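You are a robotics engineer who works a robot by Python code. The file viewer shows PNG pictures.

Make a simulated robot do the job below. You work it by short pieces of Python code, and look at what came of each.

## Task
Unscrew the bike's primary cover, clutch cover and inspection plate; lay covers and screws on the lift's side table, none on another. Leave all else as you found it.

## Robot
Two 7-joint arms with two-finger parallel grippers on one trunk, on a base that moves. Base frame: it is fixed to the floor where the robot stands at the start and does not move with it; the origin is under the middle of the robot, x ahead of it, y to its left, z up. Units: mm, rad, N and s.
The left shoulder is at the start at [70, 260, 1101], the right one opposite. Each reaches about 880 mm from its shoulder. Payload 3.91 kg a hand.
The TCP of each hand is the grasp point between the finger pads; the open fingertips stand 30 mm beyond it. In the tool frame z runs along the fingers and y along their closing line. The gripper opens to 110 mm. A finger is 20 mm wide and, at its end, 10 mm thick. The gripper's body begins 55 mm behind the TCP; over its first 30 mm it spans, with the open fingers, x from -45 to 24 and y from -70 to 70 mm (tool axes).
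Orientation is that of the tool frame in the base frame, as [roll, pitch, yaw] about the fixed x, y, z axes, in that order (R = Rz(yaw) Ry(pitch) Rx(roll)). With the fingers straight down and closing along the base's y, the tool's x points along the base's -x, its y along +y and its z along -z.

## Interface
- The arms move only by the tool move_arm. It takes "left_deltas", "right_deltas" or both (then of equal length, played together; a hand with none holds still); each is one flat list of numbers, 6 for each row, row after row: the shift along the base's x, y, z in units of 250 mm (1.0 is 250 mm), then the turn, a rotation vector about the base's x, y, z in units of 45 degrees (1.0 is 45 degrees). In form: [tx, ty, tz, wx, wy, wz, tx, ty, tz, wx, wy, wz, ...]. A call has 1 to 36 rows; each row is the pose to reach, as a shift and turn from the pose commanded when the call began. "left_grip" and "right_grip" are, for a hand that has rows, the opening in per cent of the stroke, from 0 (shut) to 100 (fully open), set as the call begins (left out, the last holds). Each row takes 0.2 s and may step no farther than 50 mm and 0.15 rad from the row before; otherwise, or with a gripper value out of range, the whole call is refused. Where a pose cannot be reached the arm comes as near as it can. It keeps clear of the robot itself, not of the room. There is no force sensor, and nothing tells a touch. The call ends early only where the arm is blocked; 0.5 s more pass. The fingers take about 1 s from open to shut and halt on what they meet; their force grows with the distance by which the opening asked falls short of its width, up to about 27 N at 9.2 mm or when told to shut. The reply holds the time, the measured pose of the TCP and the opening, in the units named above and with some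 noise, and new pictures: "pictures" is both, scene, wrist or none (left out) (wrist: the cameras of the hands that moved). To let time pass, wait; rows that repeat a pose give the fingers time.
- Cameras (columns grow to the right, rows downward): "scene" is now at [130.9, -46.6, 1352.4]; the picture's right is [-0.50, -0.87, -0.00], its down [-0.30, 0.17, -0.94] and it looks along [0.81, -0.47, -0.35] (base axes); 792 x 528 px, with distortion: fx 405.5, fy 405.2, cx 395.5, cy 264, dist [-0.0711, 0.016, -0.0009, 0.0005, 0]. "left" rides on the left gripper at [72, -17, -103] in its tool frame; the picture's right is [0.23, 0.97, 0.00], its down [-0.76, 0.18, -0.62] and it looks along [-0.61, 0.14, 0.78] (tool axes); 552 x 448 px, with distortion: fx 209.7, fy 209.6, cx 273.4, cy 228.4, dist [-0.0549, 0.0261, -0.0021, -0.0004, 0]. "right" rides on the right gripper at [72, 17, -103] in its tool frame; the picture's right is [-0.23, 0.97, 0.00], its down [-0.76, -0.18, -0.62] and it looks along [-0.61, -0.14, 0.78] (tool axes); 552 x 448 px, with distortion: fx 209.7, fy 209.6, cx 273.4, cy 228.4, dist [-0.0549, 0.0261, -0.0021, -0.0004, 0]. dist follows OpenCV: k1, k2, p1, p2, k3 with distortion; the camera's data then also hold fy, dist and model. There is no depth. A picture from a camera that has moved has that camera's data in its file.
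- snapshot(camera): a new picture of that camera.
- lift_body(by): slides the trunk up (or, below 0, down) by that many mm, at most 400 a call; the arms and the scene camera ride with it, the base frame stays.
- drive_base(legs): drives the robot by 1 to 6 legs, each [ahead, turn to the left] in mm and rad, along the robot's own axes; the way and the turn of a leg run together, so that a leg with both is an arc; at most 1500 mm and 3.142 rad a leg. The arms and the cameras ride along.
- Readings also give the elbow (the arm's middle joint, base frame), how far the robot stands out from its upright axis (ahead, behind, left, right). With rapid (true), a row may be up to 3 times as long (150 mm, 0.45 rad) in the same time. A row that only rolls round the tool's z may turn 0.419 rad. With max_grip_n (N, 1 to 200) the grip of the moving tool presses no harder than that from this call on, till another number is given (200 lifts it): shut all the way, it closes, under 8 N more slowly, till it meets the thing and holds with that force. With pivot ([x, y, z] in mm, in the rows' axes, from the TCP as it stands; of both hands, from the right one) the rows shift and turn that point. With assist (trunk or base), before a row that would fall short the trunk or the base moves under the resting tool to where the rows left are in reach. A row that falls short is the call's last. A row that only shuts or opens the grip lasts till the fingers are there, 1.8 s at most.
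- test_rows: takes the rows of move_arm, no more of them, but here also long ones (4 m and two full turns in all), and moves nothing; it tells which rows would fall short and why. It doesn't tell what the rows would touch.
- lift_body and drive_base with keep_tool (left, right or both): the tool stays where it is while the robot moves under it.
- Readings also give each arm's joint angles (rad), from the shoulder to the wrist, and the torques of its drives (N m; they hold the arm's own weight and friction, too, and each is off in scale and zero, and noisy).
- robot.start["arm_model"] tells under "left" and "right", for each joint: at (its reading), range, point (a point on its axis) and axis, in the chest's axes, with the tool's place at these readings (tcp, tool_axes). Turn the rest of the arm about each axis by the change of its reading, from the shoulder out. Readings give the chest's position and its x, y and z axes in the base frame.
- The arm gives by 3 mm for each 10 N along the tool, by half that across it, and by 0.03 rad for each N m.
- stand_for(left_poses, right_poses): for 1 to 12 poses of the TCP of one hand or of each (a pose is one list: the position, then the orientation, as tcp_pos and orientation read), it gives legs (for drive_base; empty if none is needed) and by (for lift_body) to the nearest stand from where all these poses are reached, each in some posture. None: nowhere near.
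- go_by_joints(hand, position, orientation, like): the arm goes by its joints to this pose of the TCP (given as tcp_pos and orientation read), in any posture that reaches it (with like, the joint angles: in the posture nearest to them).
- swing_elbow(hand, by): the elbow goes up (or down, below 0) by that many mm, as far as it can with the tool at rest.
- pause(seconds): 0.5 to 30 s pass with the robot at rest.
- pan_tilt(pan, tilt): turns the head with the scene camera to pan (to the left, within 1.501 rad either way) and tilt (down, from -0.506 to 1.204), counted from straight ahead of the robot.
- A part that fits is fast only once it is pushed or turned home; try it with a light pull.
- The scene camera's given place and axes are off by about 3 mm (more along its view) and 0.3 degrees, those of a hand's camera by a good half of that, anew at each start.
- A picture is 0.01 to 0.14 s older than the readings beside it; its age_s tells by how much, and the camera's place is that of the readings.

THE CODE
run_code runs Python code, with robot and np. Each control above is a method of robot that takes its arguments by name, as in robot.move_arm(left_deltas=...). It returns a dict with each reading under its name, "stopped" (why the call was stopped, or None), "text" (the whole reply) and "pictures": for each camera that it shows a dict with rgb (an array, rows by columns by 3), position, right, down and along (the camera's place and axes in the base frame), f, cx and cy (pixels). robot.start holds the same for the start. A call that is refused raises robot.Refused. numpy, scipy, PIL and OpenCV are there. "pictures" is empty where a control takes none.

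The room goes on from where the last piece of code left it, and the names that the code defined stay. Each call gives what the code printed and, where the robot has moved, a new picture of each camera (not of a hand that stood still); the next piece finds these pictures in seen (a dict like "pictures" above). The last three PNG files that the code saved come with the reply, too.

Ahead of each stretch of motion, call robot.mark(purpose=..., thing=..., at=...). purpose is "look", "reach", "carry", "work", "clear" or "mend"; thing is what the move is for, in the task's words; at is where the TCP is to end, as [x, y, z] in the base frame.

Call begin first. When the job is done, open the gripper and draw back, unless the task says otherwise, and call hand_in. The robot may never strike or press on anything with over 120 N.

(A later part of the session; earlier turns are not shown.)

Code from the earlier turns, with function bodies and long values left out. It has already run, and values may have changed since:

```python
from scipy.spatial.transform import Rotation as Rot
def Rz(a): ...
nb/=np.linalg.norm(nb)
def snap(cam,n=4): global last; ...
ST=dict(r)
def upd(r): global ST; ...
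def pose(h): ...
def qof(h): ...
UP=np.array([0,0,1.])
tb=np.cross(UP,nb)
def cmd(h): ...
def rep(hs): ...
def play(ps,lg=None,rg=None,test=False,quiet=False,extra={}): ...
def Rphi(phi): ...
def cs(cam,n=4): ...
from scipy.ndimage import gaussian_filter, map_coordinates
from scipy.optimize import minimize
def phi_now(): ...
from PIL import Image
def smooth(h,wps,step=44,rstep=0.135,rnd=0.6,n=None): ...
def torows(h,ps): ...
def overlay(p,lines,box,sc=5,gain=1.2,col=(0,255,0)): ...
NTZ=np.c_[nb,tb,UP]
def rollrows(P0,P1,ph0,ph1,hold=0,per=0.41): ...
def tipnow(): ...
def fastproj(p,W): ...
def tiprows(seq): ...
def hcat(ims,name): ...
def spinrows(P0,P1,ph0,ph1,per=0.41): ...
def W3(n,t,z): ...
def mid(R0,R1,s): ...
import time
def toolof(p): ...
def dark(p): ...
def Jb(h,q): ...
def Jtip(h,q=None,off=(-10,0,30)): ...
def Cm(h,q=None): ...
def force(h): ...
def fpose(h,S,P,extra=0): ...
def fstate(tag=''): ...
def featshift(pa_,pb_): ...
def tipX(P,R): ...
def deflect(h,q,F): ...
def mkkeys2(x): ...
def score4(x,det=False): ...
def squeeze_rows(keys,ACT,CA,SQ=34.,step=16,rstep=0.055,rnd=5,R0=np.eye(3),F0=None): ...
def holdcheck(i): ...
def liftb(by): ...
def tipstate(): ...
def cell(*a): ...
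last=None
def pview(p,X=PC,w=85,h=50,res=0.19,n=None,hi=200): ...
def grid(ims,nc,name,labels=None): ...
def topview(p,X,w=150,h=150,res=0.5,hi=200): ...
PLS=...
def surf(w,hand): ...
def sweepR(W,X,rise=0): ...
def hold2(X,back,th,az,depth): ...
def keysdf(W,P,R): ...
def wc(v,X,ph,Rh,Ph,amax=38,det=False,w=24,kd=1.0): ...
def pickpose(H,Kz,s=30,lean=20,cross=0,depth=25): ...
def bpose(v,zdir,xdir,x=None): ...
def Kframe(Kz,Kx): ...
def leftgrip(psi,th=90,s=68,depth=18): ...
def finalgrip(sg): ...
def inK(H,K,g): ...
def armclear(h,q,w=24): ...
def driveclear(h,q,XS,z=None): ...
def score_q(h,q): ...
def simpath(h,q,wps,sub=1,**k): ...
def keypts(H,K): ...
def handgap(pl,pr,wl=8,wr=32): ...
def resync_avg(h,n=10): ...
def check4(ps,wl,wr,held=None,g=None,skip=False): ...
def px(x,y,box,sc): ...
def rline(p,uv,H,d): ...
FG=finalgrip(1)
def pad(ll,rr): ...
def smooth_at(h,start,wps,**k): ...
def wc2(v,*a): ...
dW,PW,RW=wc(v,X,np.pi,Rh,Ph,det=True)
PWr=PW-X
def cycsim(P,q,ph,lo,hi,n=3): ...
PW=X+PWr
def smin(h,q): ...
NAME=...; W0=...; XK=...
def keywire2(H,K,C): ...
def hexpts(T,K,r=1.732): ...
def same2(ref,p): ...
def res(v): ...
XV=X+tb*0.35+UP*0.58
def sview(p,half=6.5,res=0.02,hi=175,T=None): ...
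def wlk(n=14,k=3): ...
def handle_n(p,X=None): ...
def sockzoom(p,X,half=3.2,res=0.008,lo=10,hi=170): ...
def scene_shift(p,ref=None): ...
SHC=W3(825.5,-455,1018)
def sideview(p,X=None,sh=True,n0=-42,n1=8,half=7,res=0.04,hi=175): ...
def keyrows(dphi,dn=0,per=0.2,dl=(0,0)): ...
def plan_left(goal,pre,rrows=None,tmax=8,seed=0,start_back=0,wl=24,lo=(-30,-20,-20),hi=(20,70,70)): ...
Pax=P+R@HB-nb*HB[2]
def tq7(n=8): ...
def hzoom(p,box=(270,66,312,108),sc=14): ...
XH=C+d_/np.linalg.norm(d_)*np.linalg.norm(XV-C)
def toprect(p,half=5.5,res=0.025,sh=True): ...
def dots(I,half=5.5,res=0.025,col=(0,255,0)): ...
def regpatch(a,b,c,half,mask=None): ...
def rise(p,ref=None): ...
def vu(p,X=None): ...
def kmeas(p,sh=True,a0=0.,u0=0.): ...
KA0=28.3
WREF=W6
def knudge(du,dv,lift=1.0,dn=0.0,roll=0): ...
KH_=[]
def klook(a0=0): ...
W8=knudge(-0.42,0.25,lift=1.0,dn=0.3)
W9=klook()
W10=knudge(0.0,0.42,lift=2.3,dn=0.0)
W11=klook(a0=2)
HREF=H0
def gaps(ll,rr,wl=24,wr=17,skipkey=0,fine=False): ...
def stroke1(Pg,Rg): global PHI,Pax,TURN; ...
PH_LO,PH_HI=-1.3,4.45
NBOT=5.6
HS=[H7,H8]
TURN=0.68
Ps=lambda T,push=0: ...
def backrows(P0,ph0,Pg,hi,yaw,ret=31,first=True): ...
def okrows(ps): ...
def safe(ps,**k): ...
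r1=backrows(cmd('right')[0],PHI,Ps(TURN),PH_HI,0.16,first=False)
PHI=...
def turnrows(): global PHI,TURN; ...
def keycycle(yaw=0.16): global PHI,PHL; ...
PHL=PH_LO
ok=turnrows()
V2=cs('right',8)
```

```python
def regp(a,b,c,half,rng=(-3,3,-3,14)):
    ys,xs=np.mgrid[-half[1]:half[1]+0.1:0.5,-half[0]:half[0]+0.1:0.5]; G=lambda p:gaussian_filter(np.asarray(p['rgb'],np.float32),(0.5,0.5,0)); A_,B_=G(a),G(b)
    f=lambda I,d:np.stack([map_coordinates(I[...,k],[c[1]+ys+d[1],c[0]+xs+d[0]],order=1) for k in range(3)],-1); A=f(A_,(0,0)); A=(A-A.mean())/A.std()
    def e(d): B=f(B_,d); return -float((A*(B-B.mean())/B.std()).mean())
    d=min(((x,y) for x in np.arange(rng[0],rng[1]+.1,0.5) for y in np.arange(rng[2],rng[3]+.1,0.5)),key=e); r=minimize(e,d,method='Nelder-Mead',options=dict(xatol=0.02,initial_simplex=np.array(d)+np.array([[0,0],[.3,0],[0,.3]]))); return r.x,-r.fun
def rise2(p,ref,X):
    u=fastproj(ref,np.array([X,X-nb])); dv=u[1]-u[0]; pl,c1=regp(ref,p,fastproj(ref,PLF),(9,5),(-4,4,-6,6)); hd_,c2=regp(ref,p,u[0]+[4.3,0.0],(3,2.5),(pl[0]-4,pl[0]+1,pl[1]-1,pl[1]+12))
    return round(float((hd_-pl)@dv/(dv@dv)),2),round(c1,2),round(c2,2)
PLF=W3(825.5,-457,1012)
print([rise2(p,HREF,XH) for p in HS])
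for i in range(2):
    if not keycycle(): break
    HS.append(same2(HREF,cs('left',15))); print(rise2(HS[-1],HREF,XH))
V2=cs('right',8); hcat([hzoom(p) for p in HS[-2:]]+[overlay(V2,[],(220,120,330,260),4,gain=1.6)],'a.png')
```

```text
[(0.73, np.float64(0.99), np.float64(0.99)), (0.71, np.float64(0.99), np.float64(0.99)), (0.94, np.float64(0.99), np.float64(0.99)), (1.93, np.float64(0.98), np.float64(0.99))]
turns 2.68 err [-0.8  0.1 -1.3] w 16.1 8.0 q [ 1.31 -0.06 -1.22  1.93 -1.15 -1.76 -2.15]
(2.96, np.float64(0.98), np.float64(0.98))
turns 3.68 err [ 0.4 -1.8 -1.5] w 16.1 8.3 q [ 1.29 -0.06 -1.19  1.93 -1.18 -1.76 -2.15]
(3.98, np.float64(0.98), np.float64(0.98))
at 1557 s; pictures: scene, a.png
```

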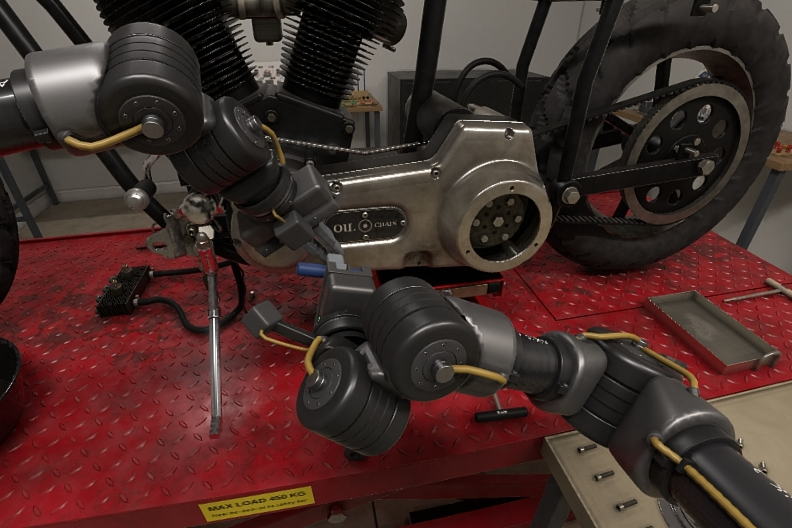

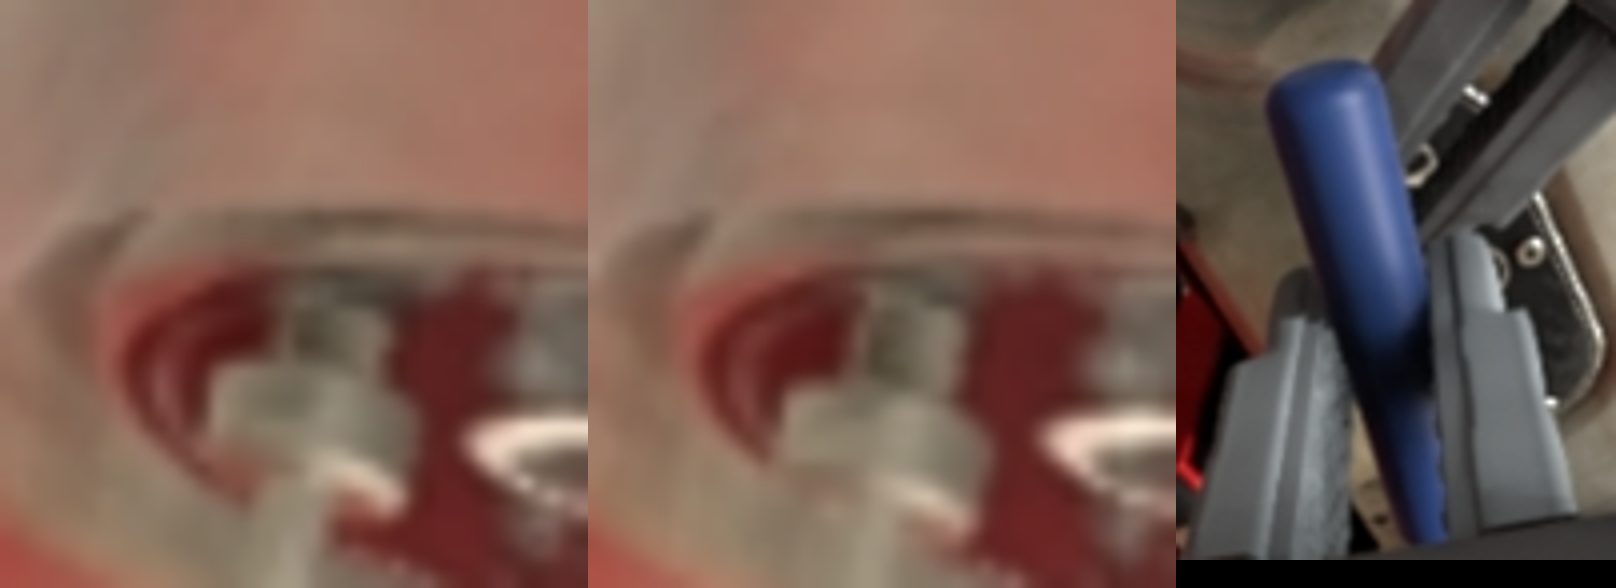

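```python
PROUD={'plL':(3.68,3.98)}; XVs={'plL':XV.copy()}; XV0=XV.copy(); WT0=W0; PITCH=1.058
Ps=lambda T,push=0:Pax+nb*((XV-Pax)@nb+NBOT-135.3-T*1.058+push)
def findhead(p,X):
    g_=np.arange(-6,6,0.15); A,B=np.meshgrid(g_,g_); m=(np.hypot(A,B-0.5)<5.3)&(B>-1.2); D=A[m][:,None]*tb+B[m][:,None]*UP
    f=lambda q,C:np.minimum(map_coordinates(np.asarray(q['rgb'],np.float32).mean(-1),fastproj(q,C+D)[:,::-1].T,order=1),150); a=f(WT0,XV0); a=(a-a.mean())/a.std()
    def e(d): b=f(p,X+d[0]*tb+d[1]*UP); return -float((a*(b-b.mean())/b.std()).mean())
    d=min(((x,y) for x in np.arange(-4,4.1,0.4) for y in np.arange(-4,4.1,0.4)),key=e); r=minimize(e,d,method='Nelder-Mead',options=dict(xatol=0.01,initial_simplex=np.array(d)+np.array([[0,0],[.2,0],[0,.2]])))
    print('head at',r.x.round(2),'match',round(-r.fun,2)); return X+r.x[0]*tb+r.x[1]*UP
def nextscrew(k,name,shc,stand_off=8,lat=(0.2,0.5)):
    global NAME,XK,PHI,XV,WREF,SHC,PW,KH_
    X=PLS[k]; P0,R0=cmd('right'); Pb=X+nb*(2.75-stand_off-135.9)+tb*lat[0]+UP*lat[1]; Pm_=P0+nb*((Pb-P0)@nb-4); PW=X+PWr
    n=int(np.ceil((np.pi-0.14-PHI)/0.41)); rr=[(P0,R0)]*2+[(P0-nb*3,R0),(Pm_,R0)]
    for i in range(1,n+1): s=np.clip((i/n-0.25)/0.75,0,1); s=s*s*(3-2*s); rr.append((Pm_+(Pb-nb*4-Pm_)*s,Rphi(PHI+(np.pi-0.14-PHI)*i/n)))
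    rr.append((Pb,Rphi(np.pi))); Pl,Rl=cmd('left'); rng=np.random.default_rng(0); out=[]; t0=time.time()
    while time.time()-t0<14:
        Pa=Pl-Rl[:,2]*rng.uniform(22,40); vl=Pa+(PW-Pa)*rng.uniform(0.3,0.7)+NTZ@rng.uniform((-30,-20,-10),(15,60,70)); wp=[(Pa,Rl),(vl,mid(Rl,RW,rng.uniform(0.1,0.9))),(PW,RW)]
        ll=[(Pl,Rl)]*2+smooth('left',wp,rnd=0.7,n=len(smooth('left',wp))+int(rng.integers(0,5))); l2,r2=pad(ll,rr); g=gaps(l2,r2); g[:,1]+=5; out.append((min(g[:,:3].min(),12)-0.3*len(l2)+0.1*g[:,0].min(),l2,r2))
    out.sort(key=lambda x:-x[0]); b=max(out[:12],key=lambda x:min(gaps(x[1],x[2],fine=True)[:,0].min(),12)+x[0]*0.3); ps={'left':b[1],'right':b[2]}; m,g_=check4(ps,24,17,'right',FG)
    if g_[0]<7 or g_[2]<3 or m[1]<5 or m[3]<10: print('NOT MOVED'); return False
    NAME=name; XK=X; robot.mark(purpose='reach',thing=NAME+' with the key',at=[float(v) for v in Pb+nb*stand_off])
    if not safe(ps,lg=24): return False
    PHI=np.pi; WREF=cs('left',20); XV=findhead(WREF,X); XVs[k]=XV; SHC=W3(825.5,*shc); KH_=[]; rep(['left','right']); return True
TIP=np.array([0,0,135.9]); HB=np.array([0,0,15.9])
if nextscrew('plT','inspection plate screw (top)',(-527,1014)):
    hcat([sideview(WREF,sh=False,n0=-50),dots(Image.fromarray((np.clip(toprect(WREF,sh=False)/175,0,1)**0.75*255).astype(np.uint8)))],'a.png'); print(kmeas(WREF,sh=False,a0=-8),((tipnow()-XV)@NTZ).round(2))
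```

```text
rows 16 {'arms': 6.0, 'envL': 10.0, 'envR': 86.0, 'forearms': 40.0, 'furn': 150.0, 'mgL': 0.22, 'mgR': 0.19} qL [ 2.04  0.19 -1.52  1.48 -1.18  0.05  1.6 ] qR [ 1.56  0.2  -1.59  2.12 -0.18 -1.67  1.77]
   hand-hand, arm-arm, key-hand, key-env [15. 51.  9. -8.] at [15 15  0  0]
Traceback (most recent call last):
  File "code580", line 24, in <module>
    if nextscrew('plT','inspection plate screw (top)',(-527,1014)):
       ~~~~~~~~~^^^^^^^^^^^^^^^^^^^^^^^^^^^^^^^^^^^^^^^^^^^^^^^^^^
  File "code580", line 21, in nextscrew
    if not safe(ps,lg=24): return False
           ~~~~^^^^^^^^^^
  File "code577", line 8, in safe
    r=play(ps,quiet=True,**k)
  File "code12", line 42, in play
    r=upd(robot.move_arm(**a,**extra))
          ~~~~~~~~~~~~~~^^^^^^^^^^^^^
Refused: row 8 steps farther than a row can; nothing moved
at 1557 s; pictures: scene
```

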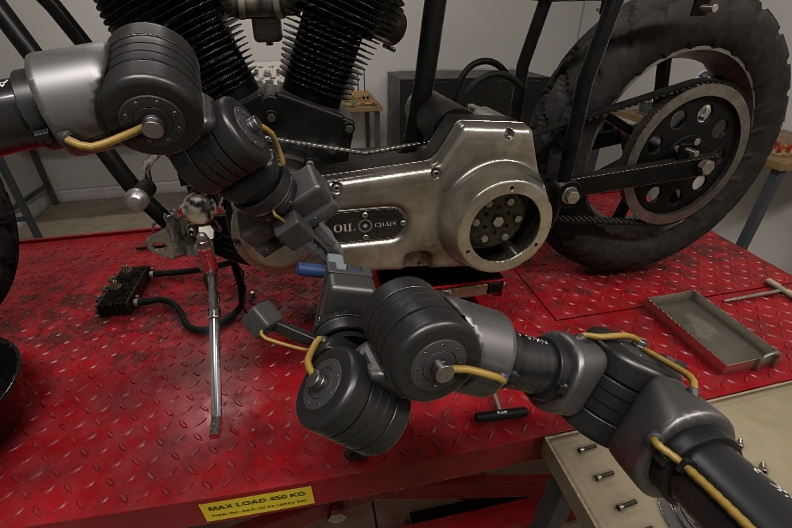

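```python
import inspect
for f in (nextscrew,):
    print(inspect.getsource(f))
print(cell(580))
```

```text
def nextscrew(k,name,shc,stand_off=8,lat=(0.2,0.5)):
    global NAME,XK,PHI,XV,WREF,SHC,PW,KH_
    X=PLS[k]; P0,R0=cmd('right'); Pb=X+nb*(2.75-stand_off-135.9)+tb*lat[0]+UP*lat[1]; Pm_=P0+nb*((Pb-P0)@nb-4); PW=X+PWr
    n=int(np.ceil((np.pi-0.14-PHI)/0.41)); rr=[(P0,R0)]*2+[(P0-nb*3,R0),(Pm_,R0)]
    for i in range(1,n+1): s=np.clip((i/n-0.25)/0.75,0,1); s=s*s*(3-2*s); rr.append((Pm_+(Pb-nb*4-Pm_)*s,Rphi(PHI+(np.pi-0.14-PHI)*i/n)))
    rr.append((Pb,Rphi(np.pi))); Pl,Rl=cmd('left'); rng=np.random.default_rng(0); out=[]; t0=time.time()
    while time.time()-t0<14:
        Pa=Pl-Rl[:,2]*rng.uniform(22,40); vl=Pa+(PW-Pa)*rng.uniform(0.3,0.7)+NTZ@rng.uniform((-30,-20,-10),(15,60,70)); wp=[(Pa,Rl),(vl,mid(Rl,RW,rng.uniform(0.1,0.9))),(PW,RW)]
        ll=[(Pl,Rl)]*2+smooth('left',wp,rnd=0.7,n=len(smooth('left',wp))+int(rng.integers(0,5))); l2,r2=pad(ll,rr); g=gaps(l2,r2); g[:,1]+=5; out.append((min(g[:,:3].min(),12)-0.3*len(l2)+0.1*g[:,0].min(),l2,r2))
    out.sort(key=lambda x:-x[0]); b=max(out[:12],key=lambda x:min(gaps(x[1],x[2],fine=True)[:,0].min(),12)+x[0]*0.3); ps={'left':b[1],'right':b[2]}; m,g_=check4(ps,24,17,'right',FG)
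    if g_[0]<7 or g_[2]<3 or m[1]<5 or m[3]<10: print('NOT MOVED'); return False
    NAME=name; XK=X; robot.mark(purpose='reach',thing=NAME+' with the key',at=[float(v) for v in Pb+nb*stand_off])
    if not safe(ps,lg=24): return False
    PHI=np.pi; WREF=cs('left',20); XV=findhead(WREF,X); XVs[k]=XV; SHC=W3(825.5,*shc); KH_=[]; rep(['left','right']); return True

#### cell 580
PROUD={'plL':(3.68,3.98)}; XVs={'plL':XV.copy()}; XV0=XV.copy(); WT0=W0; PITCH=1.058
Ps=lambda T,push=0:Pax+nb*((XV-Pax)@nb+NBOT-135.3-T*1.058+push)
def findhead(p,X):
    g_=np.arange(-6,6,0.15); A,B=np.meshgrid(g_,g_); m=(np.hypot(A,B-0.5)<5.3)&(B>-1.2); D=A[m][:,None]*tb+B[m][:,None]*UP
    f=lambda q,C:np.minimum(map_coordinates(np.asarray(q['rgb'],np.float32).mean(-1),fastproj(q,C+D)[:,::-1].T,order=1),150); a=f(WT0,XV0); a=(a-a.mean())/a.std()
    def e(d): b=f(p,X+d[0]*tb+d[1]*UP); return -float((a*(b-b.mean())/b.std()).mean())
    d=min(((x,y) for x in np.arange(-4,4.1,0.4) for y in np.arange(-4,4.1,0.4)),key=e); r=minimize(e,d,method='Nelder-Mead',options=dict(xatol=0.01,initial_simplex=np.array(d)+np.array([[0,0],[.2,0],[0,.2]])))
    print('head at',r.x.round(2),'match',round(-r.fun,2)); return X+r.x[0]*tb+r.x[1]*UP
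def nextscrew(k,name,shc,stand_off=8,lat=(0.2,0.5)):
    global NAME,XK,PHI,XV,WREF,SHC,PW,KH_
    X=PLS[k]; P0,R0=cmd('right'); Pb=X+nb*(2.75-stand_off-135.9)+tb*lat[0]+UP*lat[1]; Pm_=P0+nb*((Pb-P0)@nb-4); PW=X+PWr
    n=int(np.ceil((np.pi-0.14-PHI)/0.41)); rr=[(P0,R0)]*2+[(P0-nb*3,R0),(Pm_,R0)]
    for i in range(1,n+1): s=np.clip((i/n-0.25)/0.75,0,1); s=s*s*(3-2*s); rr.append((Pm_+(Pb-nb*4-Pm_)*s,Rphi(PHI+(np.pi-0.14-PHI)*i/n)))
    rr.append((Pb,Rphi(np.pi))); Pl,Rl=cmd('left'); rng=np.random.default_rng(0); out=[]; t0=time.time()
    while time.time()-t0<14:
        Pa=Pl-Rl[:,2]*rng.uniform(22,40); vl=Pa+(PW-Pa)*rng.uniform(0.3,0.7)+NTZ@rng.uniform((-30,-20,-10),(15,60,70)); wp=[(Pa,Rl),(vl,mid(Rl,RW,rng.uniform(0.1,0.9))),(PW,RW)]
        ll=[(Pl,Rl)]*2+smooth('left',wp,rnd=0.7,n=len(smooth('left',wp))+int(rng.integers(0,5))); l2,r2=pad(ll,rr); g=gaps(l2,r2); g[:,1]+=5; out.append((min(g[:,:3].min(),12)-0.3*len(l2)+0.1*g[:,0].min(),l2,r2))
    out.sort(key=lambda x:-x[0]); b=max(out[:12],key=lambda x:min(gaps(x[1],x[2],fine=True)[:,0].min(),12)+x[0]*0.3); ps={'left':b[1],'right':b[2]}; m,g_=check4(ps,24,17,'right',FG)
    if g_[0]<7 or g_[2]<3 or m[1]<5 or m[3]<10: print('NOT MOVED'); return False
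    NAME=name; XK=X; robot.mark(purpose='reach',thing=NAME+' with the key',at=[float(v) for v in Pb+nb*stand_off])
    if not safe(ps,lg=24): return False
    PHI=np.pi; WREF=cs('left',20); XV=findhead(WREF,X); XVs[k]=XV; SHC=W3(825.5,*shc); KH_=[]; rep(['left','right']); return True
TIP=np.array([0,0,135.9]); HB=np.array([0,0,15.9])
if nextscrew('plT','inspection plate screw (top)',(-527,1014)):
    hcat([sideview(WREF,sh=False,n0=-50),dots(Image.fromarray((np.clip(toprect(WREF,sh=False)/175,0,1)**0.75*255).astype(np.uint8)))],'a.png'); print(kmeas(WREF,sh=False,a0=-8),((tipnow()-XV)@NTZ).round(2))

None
at 1557 s; pictures: none, as the robot has not moved
```

```python
def nextscrew(k,name,shc,stand_off=8,lat=(0.2,0.5),tmax=12):
    global NAME,XK,PHI,XV,WREF,SHC,PW,KH_
    X=PLS[k]; P0,R0=cmd('right'); Pb=X+nb*(2.75-stand_off-135.9)+tb*lat[0]+UP*lat[1]; Pm_=P0+nb*((Pb-P0)@nb-4); PWn=X+PWr; Pe=Pb-nb*4
    m_=max(2,int(np.ceil(np.linalg.norm(Pe-Pm_)/24))); rr=[(P0,R0)]*2+[(P0-nb*3,R0),(Pm_,R0)]; ph=PHI
    for i in range(1,m_+1): s=i/m_; s=0.5*s+0.5*s*s*(3-2*s); ph+=0.13; rr.append((Pm_+(Pe-Pm_)*s,Rphi(ph)))
    rr+=rollrows(Pe,Pe,ph,np.pi-0.13)+[(Pb,Rphi(np.pi))]; Pl,Rl=cmd('left'); rng=np.random.default_rng(0); out=[]; t0=time.time()
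    while time.time()-t0<tmax:
        Pa=Pl-Rl[:,2]*rng.uniform(22,40); vl=Pa+(PWn-Pa)*rng.uniform(0.3,0.7)+NTZ@rng.uniform((-30,-20,-10),(15,60,70)); wp=[(Pa,Rl),(vl,mid(Rl,RW,rng.uniform(0.1,0.9))),(PWn,RW)]
        ll=[(Pl,Rl)]*2+smooth('left',wp,rnd=0.7,n=len(smooth('left',wp))+int(rng.integers(0,8))); l2,r2=pad(ll,rr); g=gaps(l2,r2); g[:,1]+=5; out.append((min(g[:,:3].min(),12)-0.3*len(l2)+0.1*g[:,0].min(),l2,r2))
    out.sort(key=lambda x:-x[0]); b=max(out[:12],key=lambda x:min(gaps(x[1],x[2],fine=True)[:,0].min(),12)+x[0]*0.3); ps={'left':b[1],'right':b[2]}; m,g_=check4(ps,24,17,'right',FG); print(len(b[1]))
    if g_[0]<7 or g_[2]<3 or m[1]<5 or m[3]<10 or not okrows(ps): print('NOT MOVED'); return False
    NAME=name; XK=X; PW=PWn; robot.mark(purpose='reach',thing=NAME+' with the key',at=[float(v) for v in Pb+nb*stand_off])
    if not safe(ps,lg=24): return False
    PHI=np.pi; WREF=cs('left',20); XV=findhead(WREF,X); XVs[k]=XV; SHC=W3(825.5,*shc); KH_=[]; rep(['left','right']); return True
def showk():
    hcat([sideview(WREF,sh=False,n0=-50),dots(Image.fromarray((np.clip(toprect(WREF,sh=False)/175,0,1)**0.75*255).astype(np.uint8)))],'a.png'); print(kmeas(WREF,sh=False,a0=-8),((tipnow()-XV)@NTZ).round(2))
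if nextscrew('plT','inspection plate screw (top)',(-527,1014)): showk()
```

```text
rows 18 {'arms': -5.0, 'envL': 10.0, 'envR': 86.0, 'forearms': 40.0, 'furn': 139.0, 'mgL': 0.24, 'mgR': 0.19} qL [ 2.01  0.19 -1.47  1.47 -1.23  0.02  1.58] qR [ 1.5   0.2  -1.49  2.12 -0.36 -1.67  1.83]
   hand-hand, arm-arm, key-hand, key-env [13. 49.  9. -8.] at [12 14  0  0]
18
head at [-0.2  -0.35] match 0.98
left t 1562.4 pos [ 771.7 -499.  1073.9] err [-1.2  0.1 -1.1] rot err [ 0.003  0.003 -0.002] w 24.6 q [ 2.02  0.19 -1.48  1.47 -1.23  0.03  1.58]
right t 1562.4 pos [ 727.4 -427.1 1030.7] err [ 1.9 -2.  -0.9] rot err [ 0.004  0.    -0.004] w 16.1 q [ 1.52  0.2  -1.52  2.11 -0.3  -1.67  1.81]
Traceback (most recent call last):
  File "code587", line 17, in <module>
    if nextscrew('plT','inspection plate screw (top)',(-527,1014)): showk()
                                                                    ~~~~~^^
  File "code587", line 16, in showk
    hcat([sideview(WREF,sh=False,n0=-50),dots(Image.fromarray((np.clip(toprect(WREF,sh=False)/175,0,1)**0.75*255).astype(np.uint8)))],'a.png'); print(kmeas(WREF,sh=False,a0=-8),((tipnow()-XV)@NTZ).round(2))
                                                                                                                                                      ~~~~~^^^^^^^^^^^^^^^^^^^^^
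  File "code567", line 9, in kmeas
    N,B=np.meshgrid(np.arange(n0-2,n0+2,0.25)+min(a0,0),bs); pr=S(N,B).mean(1); g=np.gradient(gaussian_filter(pr,3)); i=np.argmax(g); j=i+120+np.argmin(g[i+120:i+200]); c.append((bs[i],bs[j]))
                                                                                                                                              ~~~~~~~~~^^^^^^^^^^^^^^^^
ValueError: attempt to get argmin of an empty sequence
at 1562 s; pictures: scene, right, left, a.png
```

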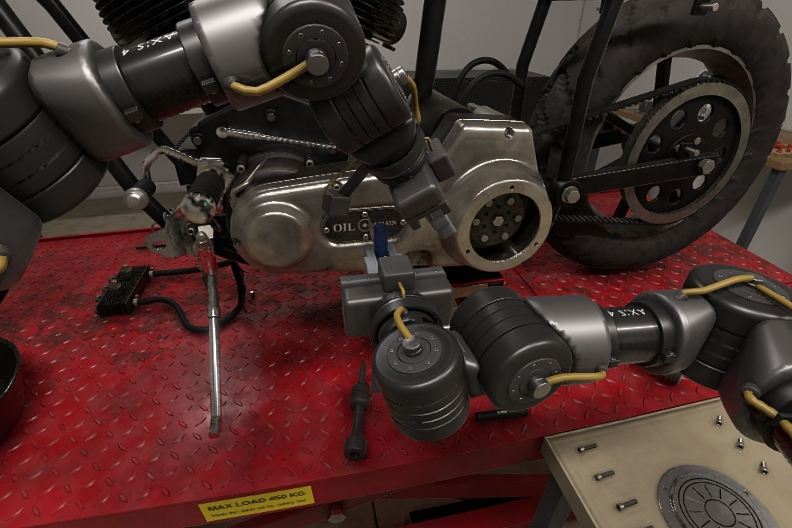

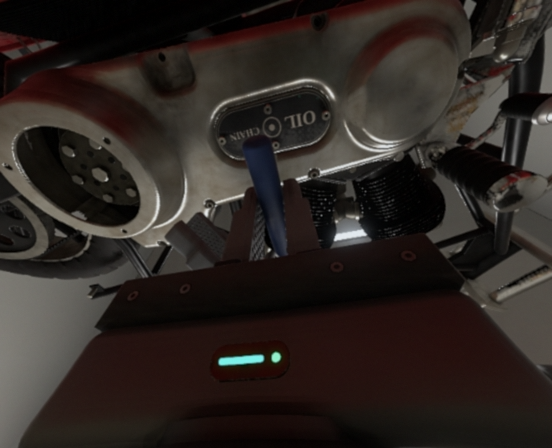

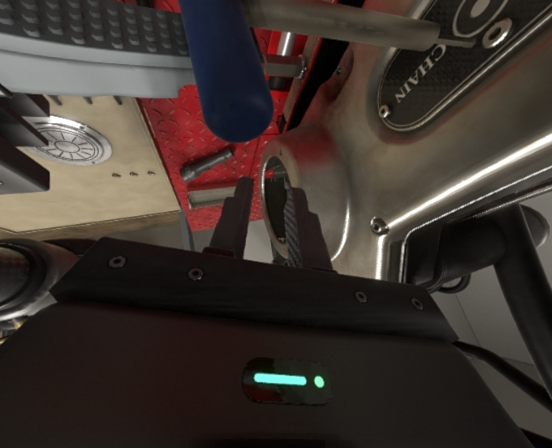

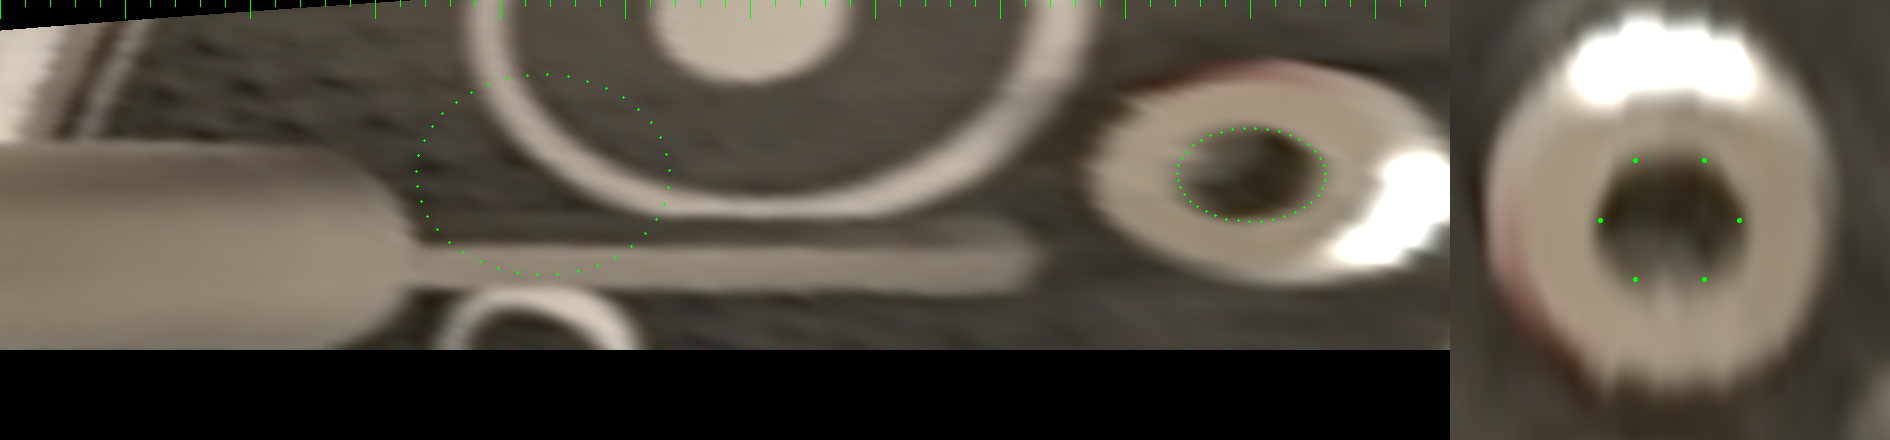

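```python
print(kmeas(WREF,sh=False,a0=-8,u0=3),((tipnow()-XV)@NTZ).round(2))
def avgpose(h,n=12):
    Ps_=[];Rs_=[]
    for i in range(n):
        upd(robot.snapshot(camera=h)) if False else None
    return None
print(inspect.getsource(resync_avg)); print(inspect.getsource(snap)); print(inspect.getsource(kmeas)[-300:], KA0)
print(vu(WREF)[0]@NTZ, vu(WREF)[1]@NTZ, vu(WREF)[2])
```

```text
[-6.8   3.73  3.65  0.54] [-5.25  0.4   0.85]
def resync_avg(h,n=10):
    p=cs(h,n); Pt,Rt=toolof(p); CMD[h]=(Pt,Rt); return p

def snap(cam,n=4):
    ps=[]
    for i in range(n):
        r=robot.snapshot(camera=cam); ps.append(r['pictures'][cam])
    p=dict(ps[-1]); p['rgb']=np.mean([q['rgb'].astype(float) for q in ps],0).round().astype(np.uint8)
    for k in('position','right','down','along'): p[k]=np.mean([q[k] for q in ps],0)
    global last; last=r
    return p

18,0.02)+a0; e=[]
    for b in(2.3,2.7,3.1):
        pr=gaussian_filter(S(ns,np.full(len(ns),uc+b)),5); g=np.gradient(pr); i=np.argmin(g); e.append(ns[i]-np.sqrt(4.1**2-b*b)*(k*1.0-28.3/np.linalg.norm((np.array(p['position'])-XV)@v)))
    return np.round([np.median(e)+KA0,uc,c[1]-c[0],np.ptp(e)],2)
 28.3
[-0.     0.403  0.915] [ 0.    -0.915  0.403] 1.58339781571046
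at 1562 s; pictures: none, as the robot has not moved
```

```python
def rnow(n=14):
    p=cs('right',n); Pt,Rt=toolof(p); Pc,Rc=cmd('right'); print('arm err tcp',((Pt-Pc)@NTZ).round(2),'tip',((Pt+Rt@TIP-Pc-Rc@TIP)@NTZ).round(2),'rot',(Rot.from_matrix(Rt@Rc.T).as_rotvec()@NTZ).round(4),'tip vs screw',((Pt+Rt@TIP-XV)@NTZ).round(2)); return p
V=rnow(); print(last['text'][:900]); print(TIP)
p=same2(WREF,cs('left',20)); hcat([sideview(p,sh=False,n0=-50,half=9),overlay(V,[],(220,120,330,260),4,gain=1.6)],'a.png')
```

```text
arm err tcp [ 0.38 -1.1  -0.1 ] tip [ 0.38 -1.36  0.44] rot [ 0.006 -0.004 -0.002] tip vs screw [-4.87 -0.97  1.29]
taken
[  0.    0.  135.9]
at 1562 s; pictures: a.png
```

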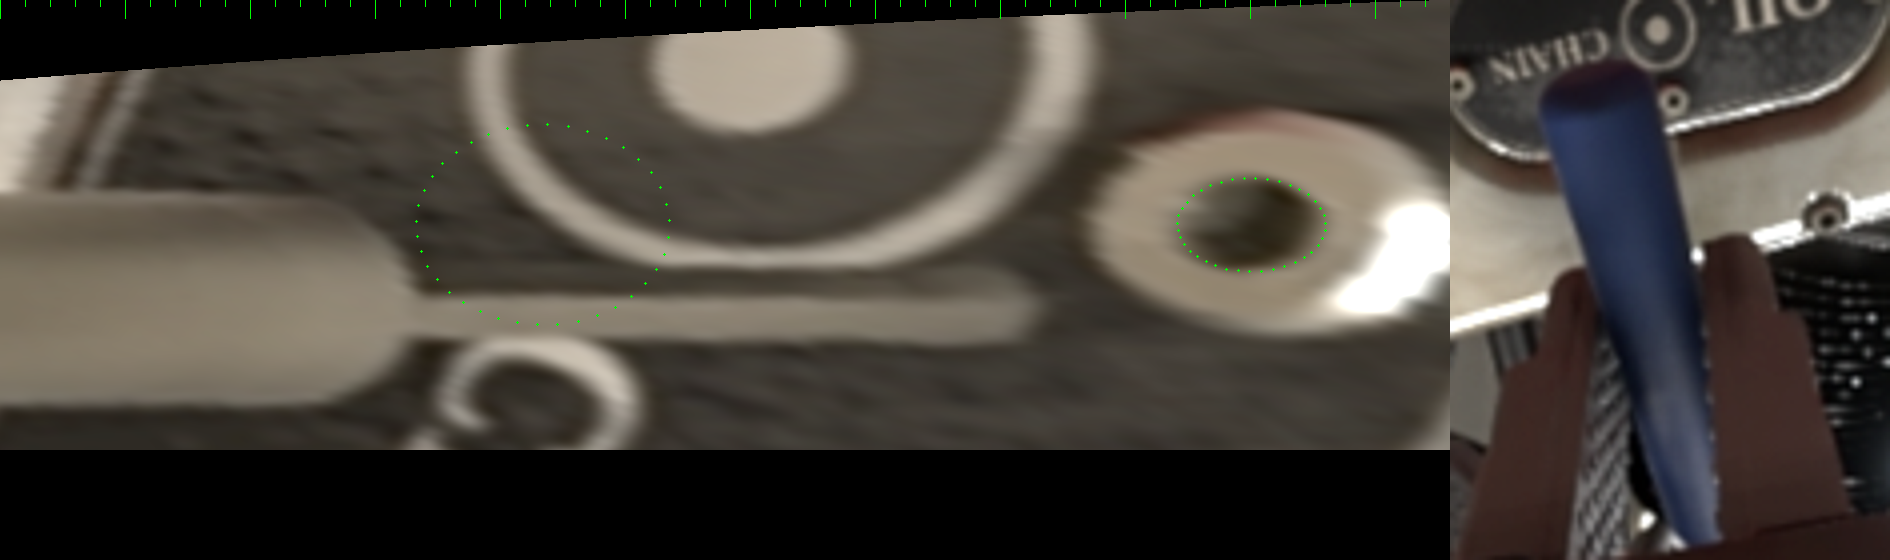

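```python
kmeas_old=kmeas
def kmeas(p,sh=True,a0=0.,u0=0.,X0=None,ref=None,verbose=False):
    """apparent depth of the tip and its offset across the view"""
    X0=XV if X0 is None else X0; v,u,k=vu(p,X0); d=scene_shift(p,ref) if sh else (0,0); X=X0+d[0]*tb+d[1]*UP; im=np.asarray(p['rgb'],np.float32).mean(-1)
    S=lambda n,b:map_coordinates(im,fastproj(p,X+np.asarray(n)[...,None]*nb+np.asarray(b)[...,None]*u)[...,::-1].reshape(-1,2).T,order=3).reshape(np.shape(n))
    def prof(n0,n1,bs): N,B=np.meshgrid(np.arange(n0,n1,0.25),bs); return np.gradient(gaussian_filter(np.median(S(N,B),1),3))
    bs=np.arange(-7,7,0.02)+u0; g=prof(-38+a0,-32+a0,bs); j=350+np.argmin(g[350:]); i=j-470+np.argmax(g[max(j-470,0):j-370]) if j>470 else 0; us=(bs[i]+bs[j])/2; ws=bs[j]-bs[i]
    bs=np.arange(0,3.2,0.02)+us; e2=[bs[np.argmin(prof(n0+min(a0,0),n0+6+min(a0,0),bs))] for n0 in(-24,-12)]; ub=e2[1]+(e2[1]-e2[0])*0.0
    uc=us; ns=np.arange(-36,-18,0.02)+a0; e=[]
    for b in(2.3,2.7,3.1):
        pr=gaussian_filter(S(ns,np.full(len(ns),uc+b)),5); g=np.gradient(pr); i=np.argmin(g); e.append(ns[i]-np.sqrt(4.1**2-b*b)*(k*1.0-28.3/np.linalg.norm((np.array(p['position'])-X0)@v)))
    return dict(app=round(float(np.median(e)+KA0),2),shaft=round(float(us),2),ws=round(float(ws),2),edge=np.round(e2,2),ptp=round(float(np.ptp(e)),2))
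print(kmeas(WREF,sh=False,a0=-8,u0=3))
XVT=XV.copy(); SHT=SHC.copy(); XV=XVs['plL'].copy()
for q,a in((W8,0),(W9,0),(W10,0),(W11,2)):
    print(kmeas(q,sh=False,a0=a),kmeas_old(q,sh=False,a0=a))
I0=sideview(W11,sh=False,n0=-50); I1=sideview(W10,sh=False,n0=-50); XV=XVT.copy(); grid([I1,I0],1,'a.png')
```

```text
{'app': -6.22, 'shaft': 2.89, 'ws': 8.5, 'edge': array([5.05, 4.63]), 'ptp': 3.94}
{'app': -10.48, 'shaft': 2.25, 'ws': 7.54, 'edge': array([5.11, 4.41]), 'ptp': 0.44} [-0.2  -0.16  3.21  0.26]
{'app': -0.37, 'shaft': 0.05, 'ws': 9.22, 'edge': array([1.45, 1.21]), 'ptp': 0.21} [-0.08 -0.23  3.16  0.2 ]
{'app': -1.8, 'shaft': 1.7, 'ws': 7.44, 'edge': array([1.94, 1.8 ]), 'ptp': 10.04} [1.97 0.14 3.23 0.13]
{'app': 0.8, 'shaft': 1.29, 'ws': 7.46, 'edge': array([1.81, 1.45]), 'ptp': 8.2} [ 3.18 -0.11  3.18  0.14]
at 1562 s; pictures: a.png
```

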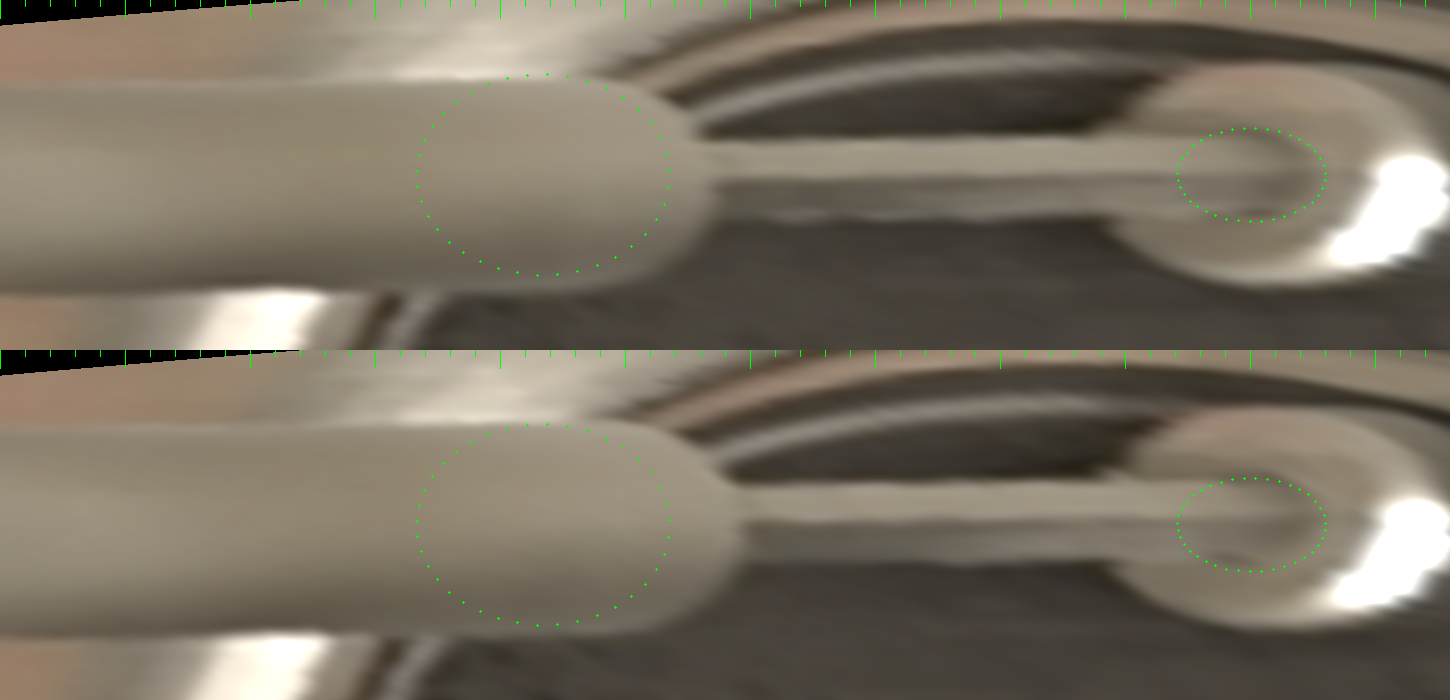

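```python
def kmeas(p,sh=True,a0=0.,u0=0.,X0=None):
    """apparent depth of the tip and its offset across the view"""
    X0=XV if X0 is None else X0; v,u,k=vu(p,X0); d=scene_shift(p) if sh else (0,0); X=X0+d[0]*tb+d[1]*UP; im=np.asarray(p['rgb'],np.float32).mean(-1)
    S=lambda n,b:map_coordinates(im,fastproj(p,X+np.asarray(n)[...,None]*nb+np.asarray(b)[...,None]*u)[...,::-1].reshape(-1,2).T,order=3).reshape(np.shape(n))
    def prof(n0,n1,bs): N,B=np.meshgrid(np.arange(n0,n1,0.25),bs); return np.gradient(gaussian_filter(np.median(S(N,B),1),3))
    bs=np.arange(0.6,3.0,0.02)+u0; eg=bs[np.argmin(prof(-17+min(a0,0),-9+min(a0,0),bs))]; bs=np.arange(-3.7,-2.7,0.02)+eg; g=prof(-17+min(a0,0),-9+min(a0,0),bs); e1=bs[np.argmax(g)]
    uc=eg-1.6; ns=np.arange(-31,-18,0.02)+a0; e=[]
    for b in(2.3,2.7,3.1,-2.3,-2.7,-3.1):
        pr=gaussian_filter(S(ns,np.full(len(ns),uc+b)),5); g=np.gradient(pr); i=np.argmin(g); e.append(ns[i]-np.sqrt(4.1**2-b*b)*(k*1.0-28.3/np.linalg.norm((np.array(p['position'])-X0)@v))+KA0)
    return dict(app=np.round(e,2),uc=round(float(uc),2),other=round(float(e1+1.6),2))
print(kmeas(WREF,sh=False,a0=-8,u0=3))
for q,a in((W8,0),(W9,0),(W10,0),(W11,2)): print(kmeas(q,sh=False,a0=a,X0=XVs['plL']),kmeas_old.__name__)
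```

```text
{'app': array([-10.13,  -6.26,  -6.14, -10.35, -10.38, -10.38]), 'uc': 3.0, 'other': 2.6}
{'app': array([-0.27, -0.2 ,  0.01, -0.49, -0.44,  0.71]), 'uc': -0.12, 'other': -0.14} kmeas
{'app': array([-0.17, -0.1 ,  0.05, -0.53, -0.5 ,  1.11]), 'uc': -0.22, 'other': -0.2} kmeas
{'app': array([1.91, 2.02, 1.99, 1.95, 1.48, 1.61]), 'uc': 0.14, 'other': 0.18} kmeas
{'app': array([3.17, 3.34, 3.25, 2.89, 4.54, 2.31]), 'uc': -0.24, 'other': -0.12} kmeas
at 1562 s; pictures: none, as the robot has not moved
```

```python
def klook(a0=0,u0=0):
    p=same2(WREF,cs('left',20)); print(kmeas(p,a0=a0,u0=u0),'flex',scene_shift(p).round(2),'cmd',((tipnow()-XV)@NTZ).round(2))
    I=Image.new('RGB',(1690,440)); I.paste(sideview(p),(0,0)); I.paste(dots(Image.fromarray((np.clip(toprect(p)/175,0,1)**0.75*255).astype(np.uint8))),(1250,0)); KH_.append(I); grid(KH_[-2:],1,'a.png'); return p
v_,u_,k_=vu(WREF); print(np.linalg.norm((np.array(WREF['position'])-XV)@v_))
d=(-3.0*u_+1.0*v_)@NTZ
robot.mark(purpose='reach',thing=NAME+' with the key',at=[float(v) for v in cmd('right')[0]+nb*8])
tiprows([([3.5,d[1]*0.8,d[2]*0.8],0),([7.3,d[1],d[2]],0)]); T1=klook(a0=-1); V=rnow()
```

```text
88.98885376273144
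{'app': array([-2.33, -2.54, -2.4 , -2.53, -2.26,  0.68]), 'uc': -0.22, 'other': -0.12} flex [-0.25  0.15] cmd [2.05 3.55 0.56]
arm err tcp [ 0.28 -1.06 -0.45] tip [ 0.28 -1.22 -0.39] rot [ 0.005 -0.    -0.001] tip vs screw [2.33 2.32 0.17]
at 1563 s; pictures: scene, right, a.png
```

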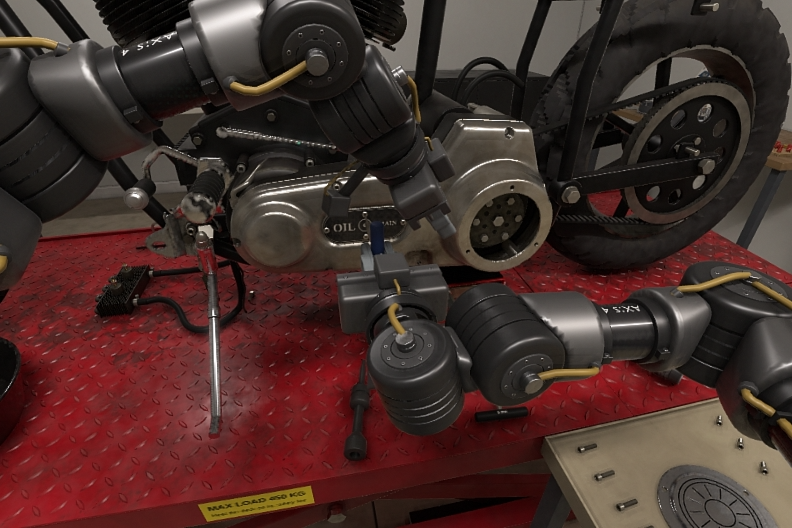

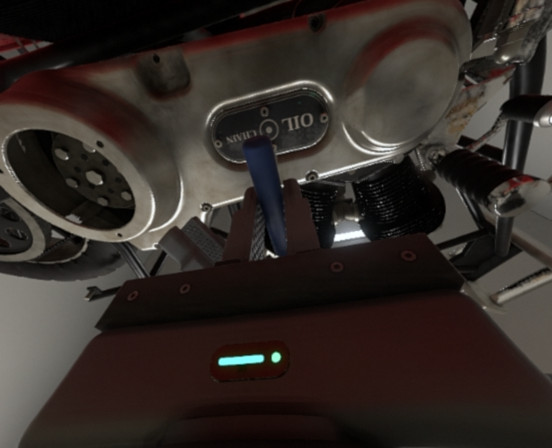

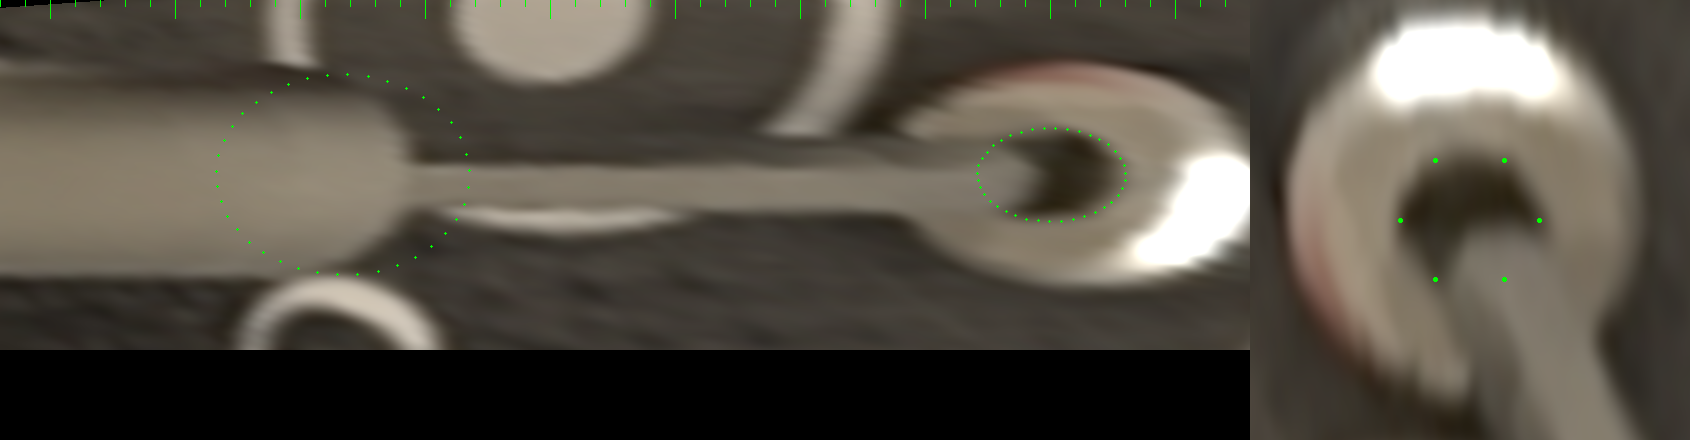

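```python
d=(0.12*u_+1.2*v_)@NTZ
tiprows([([-0.2,d[1],d[2]],0),([0.6,d[1],d[2]],0),([1.3,d[1],d[2]],0)]); T2=klook(a0=0); V=rnow()
```

```text
{'app': array([4.25, 1.74, 2.08, 1.77, 2.06, 2.14]), 'uc': -0.34, 'other': -0.24} flex [-0.04  0.18] cmd [3.35 3.92 1.71]
arm err tcp [ 0.83 -0.18  0.35] tip [ 0.83 -0.5   0.71] rot [ 0.004 -0.003 -0.002] tip vs screw [4.18 3.42 2.42]
at 1564 s; pictures: scene, right, a.png
```

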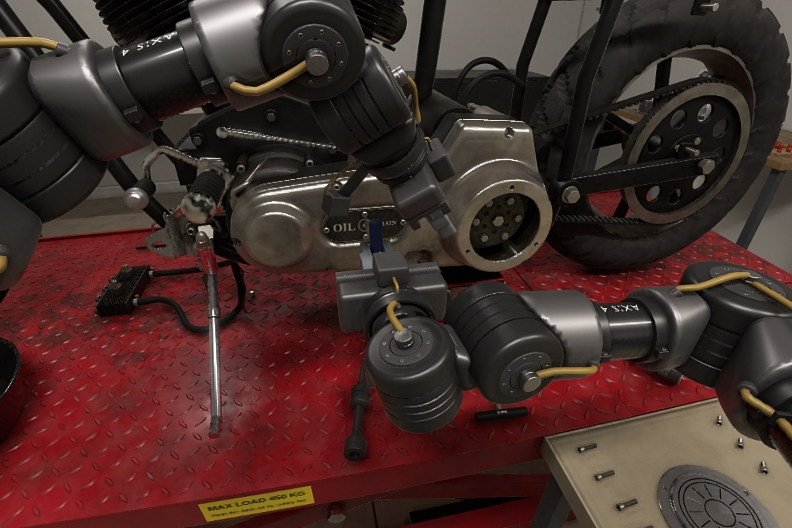

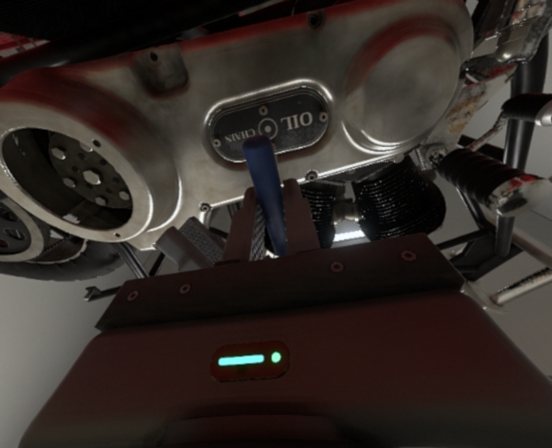

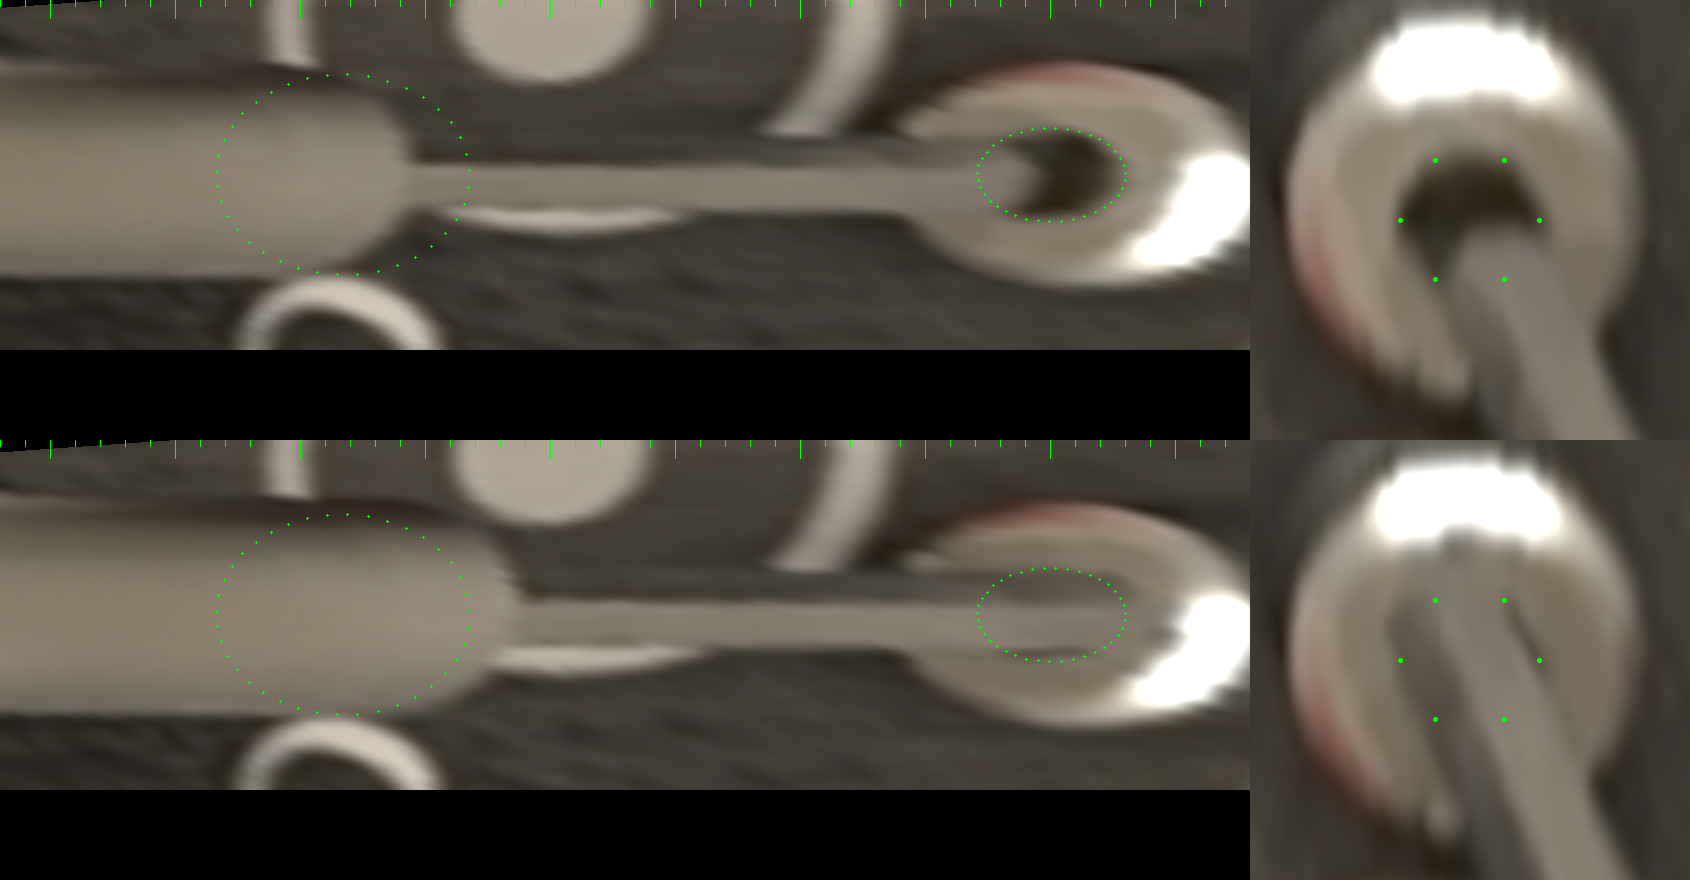

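```python
def vrep():
    p=cs('right',16); Pt,Rt=toolof(p); Pc,Rc=cmd('right'); d=Pt+Rt@TIP-XV; e=Pt+Rt@TIP-Pc-Rc@TIP; v_,u_,k_=vu(WREF); B=np.c_[nb,u_,v_]
    print('read tip n,u,v',(d@B).round(2),'err',(e@B).round(2),'q',qof('right').round(2)); return d@B
T3=knudge(0.25,-1.1,lift=1.2,dn=-0.1); vrep()
```

```text
{'app': array([-0.25, -0.18, -0.3 , -0.55, -0.66,  0.48]), 'uc': 0.24, 'other': 0.62} flex [-0.07  0.21] cmd [3.25 3.25 0.8 ]
read tip n,u,v [ 4.35 -1.6   3.14] err [1.1  1.05 1.1 ] q [ 1.53  0.19 -1.53  2.08 -0.3  -1.64  1.83]
at 1565 s; pictures: scene, a.png
```

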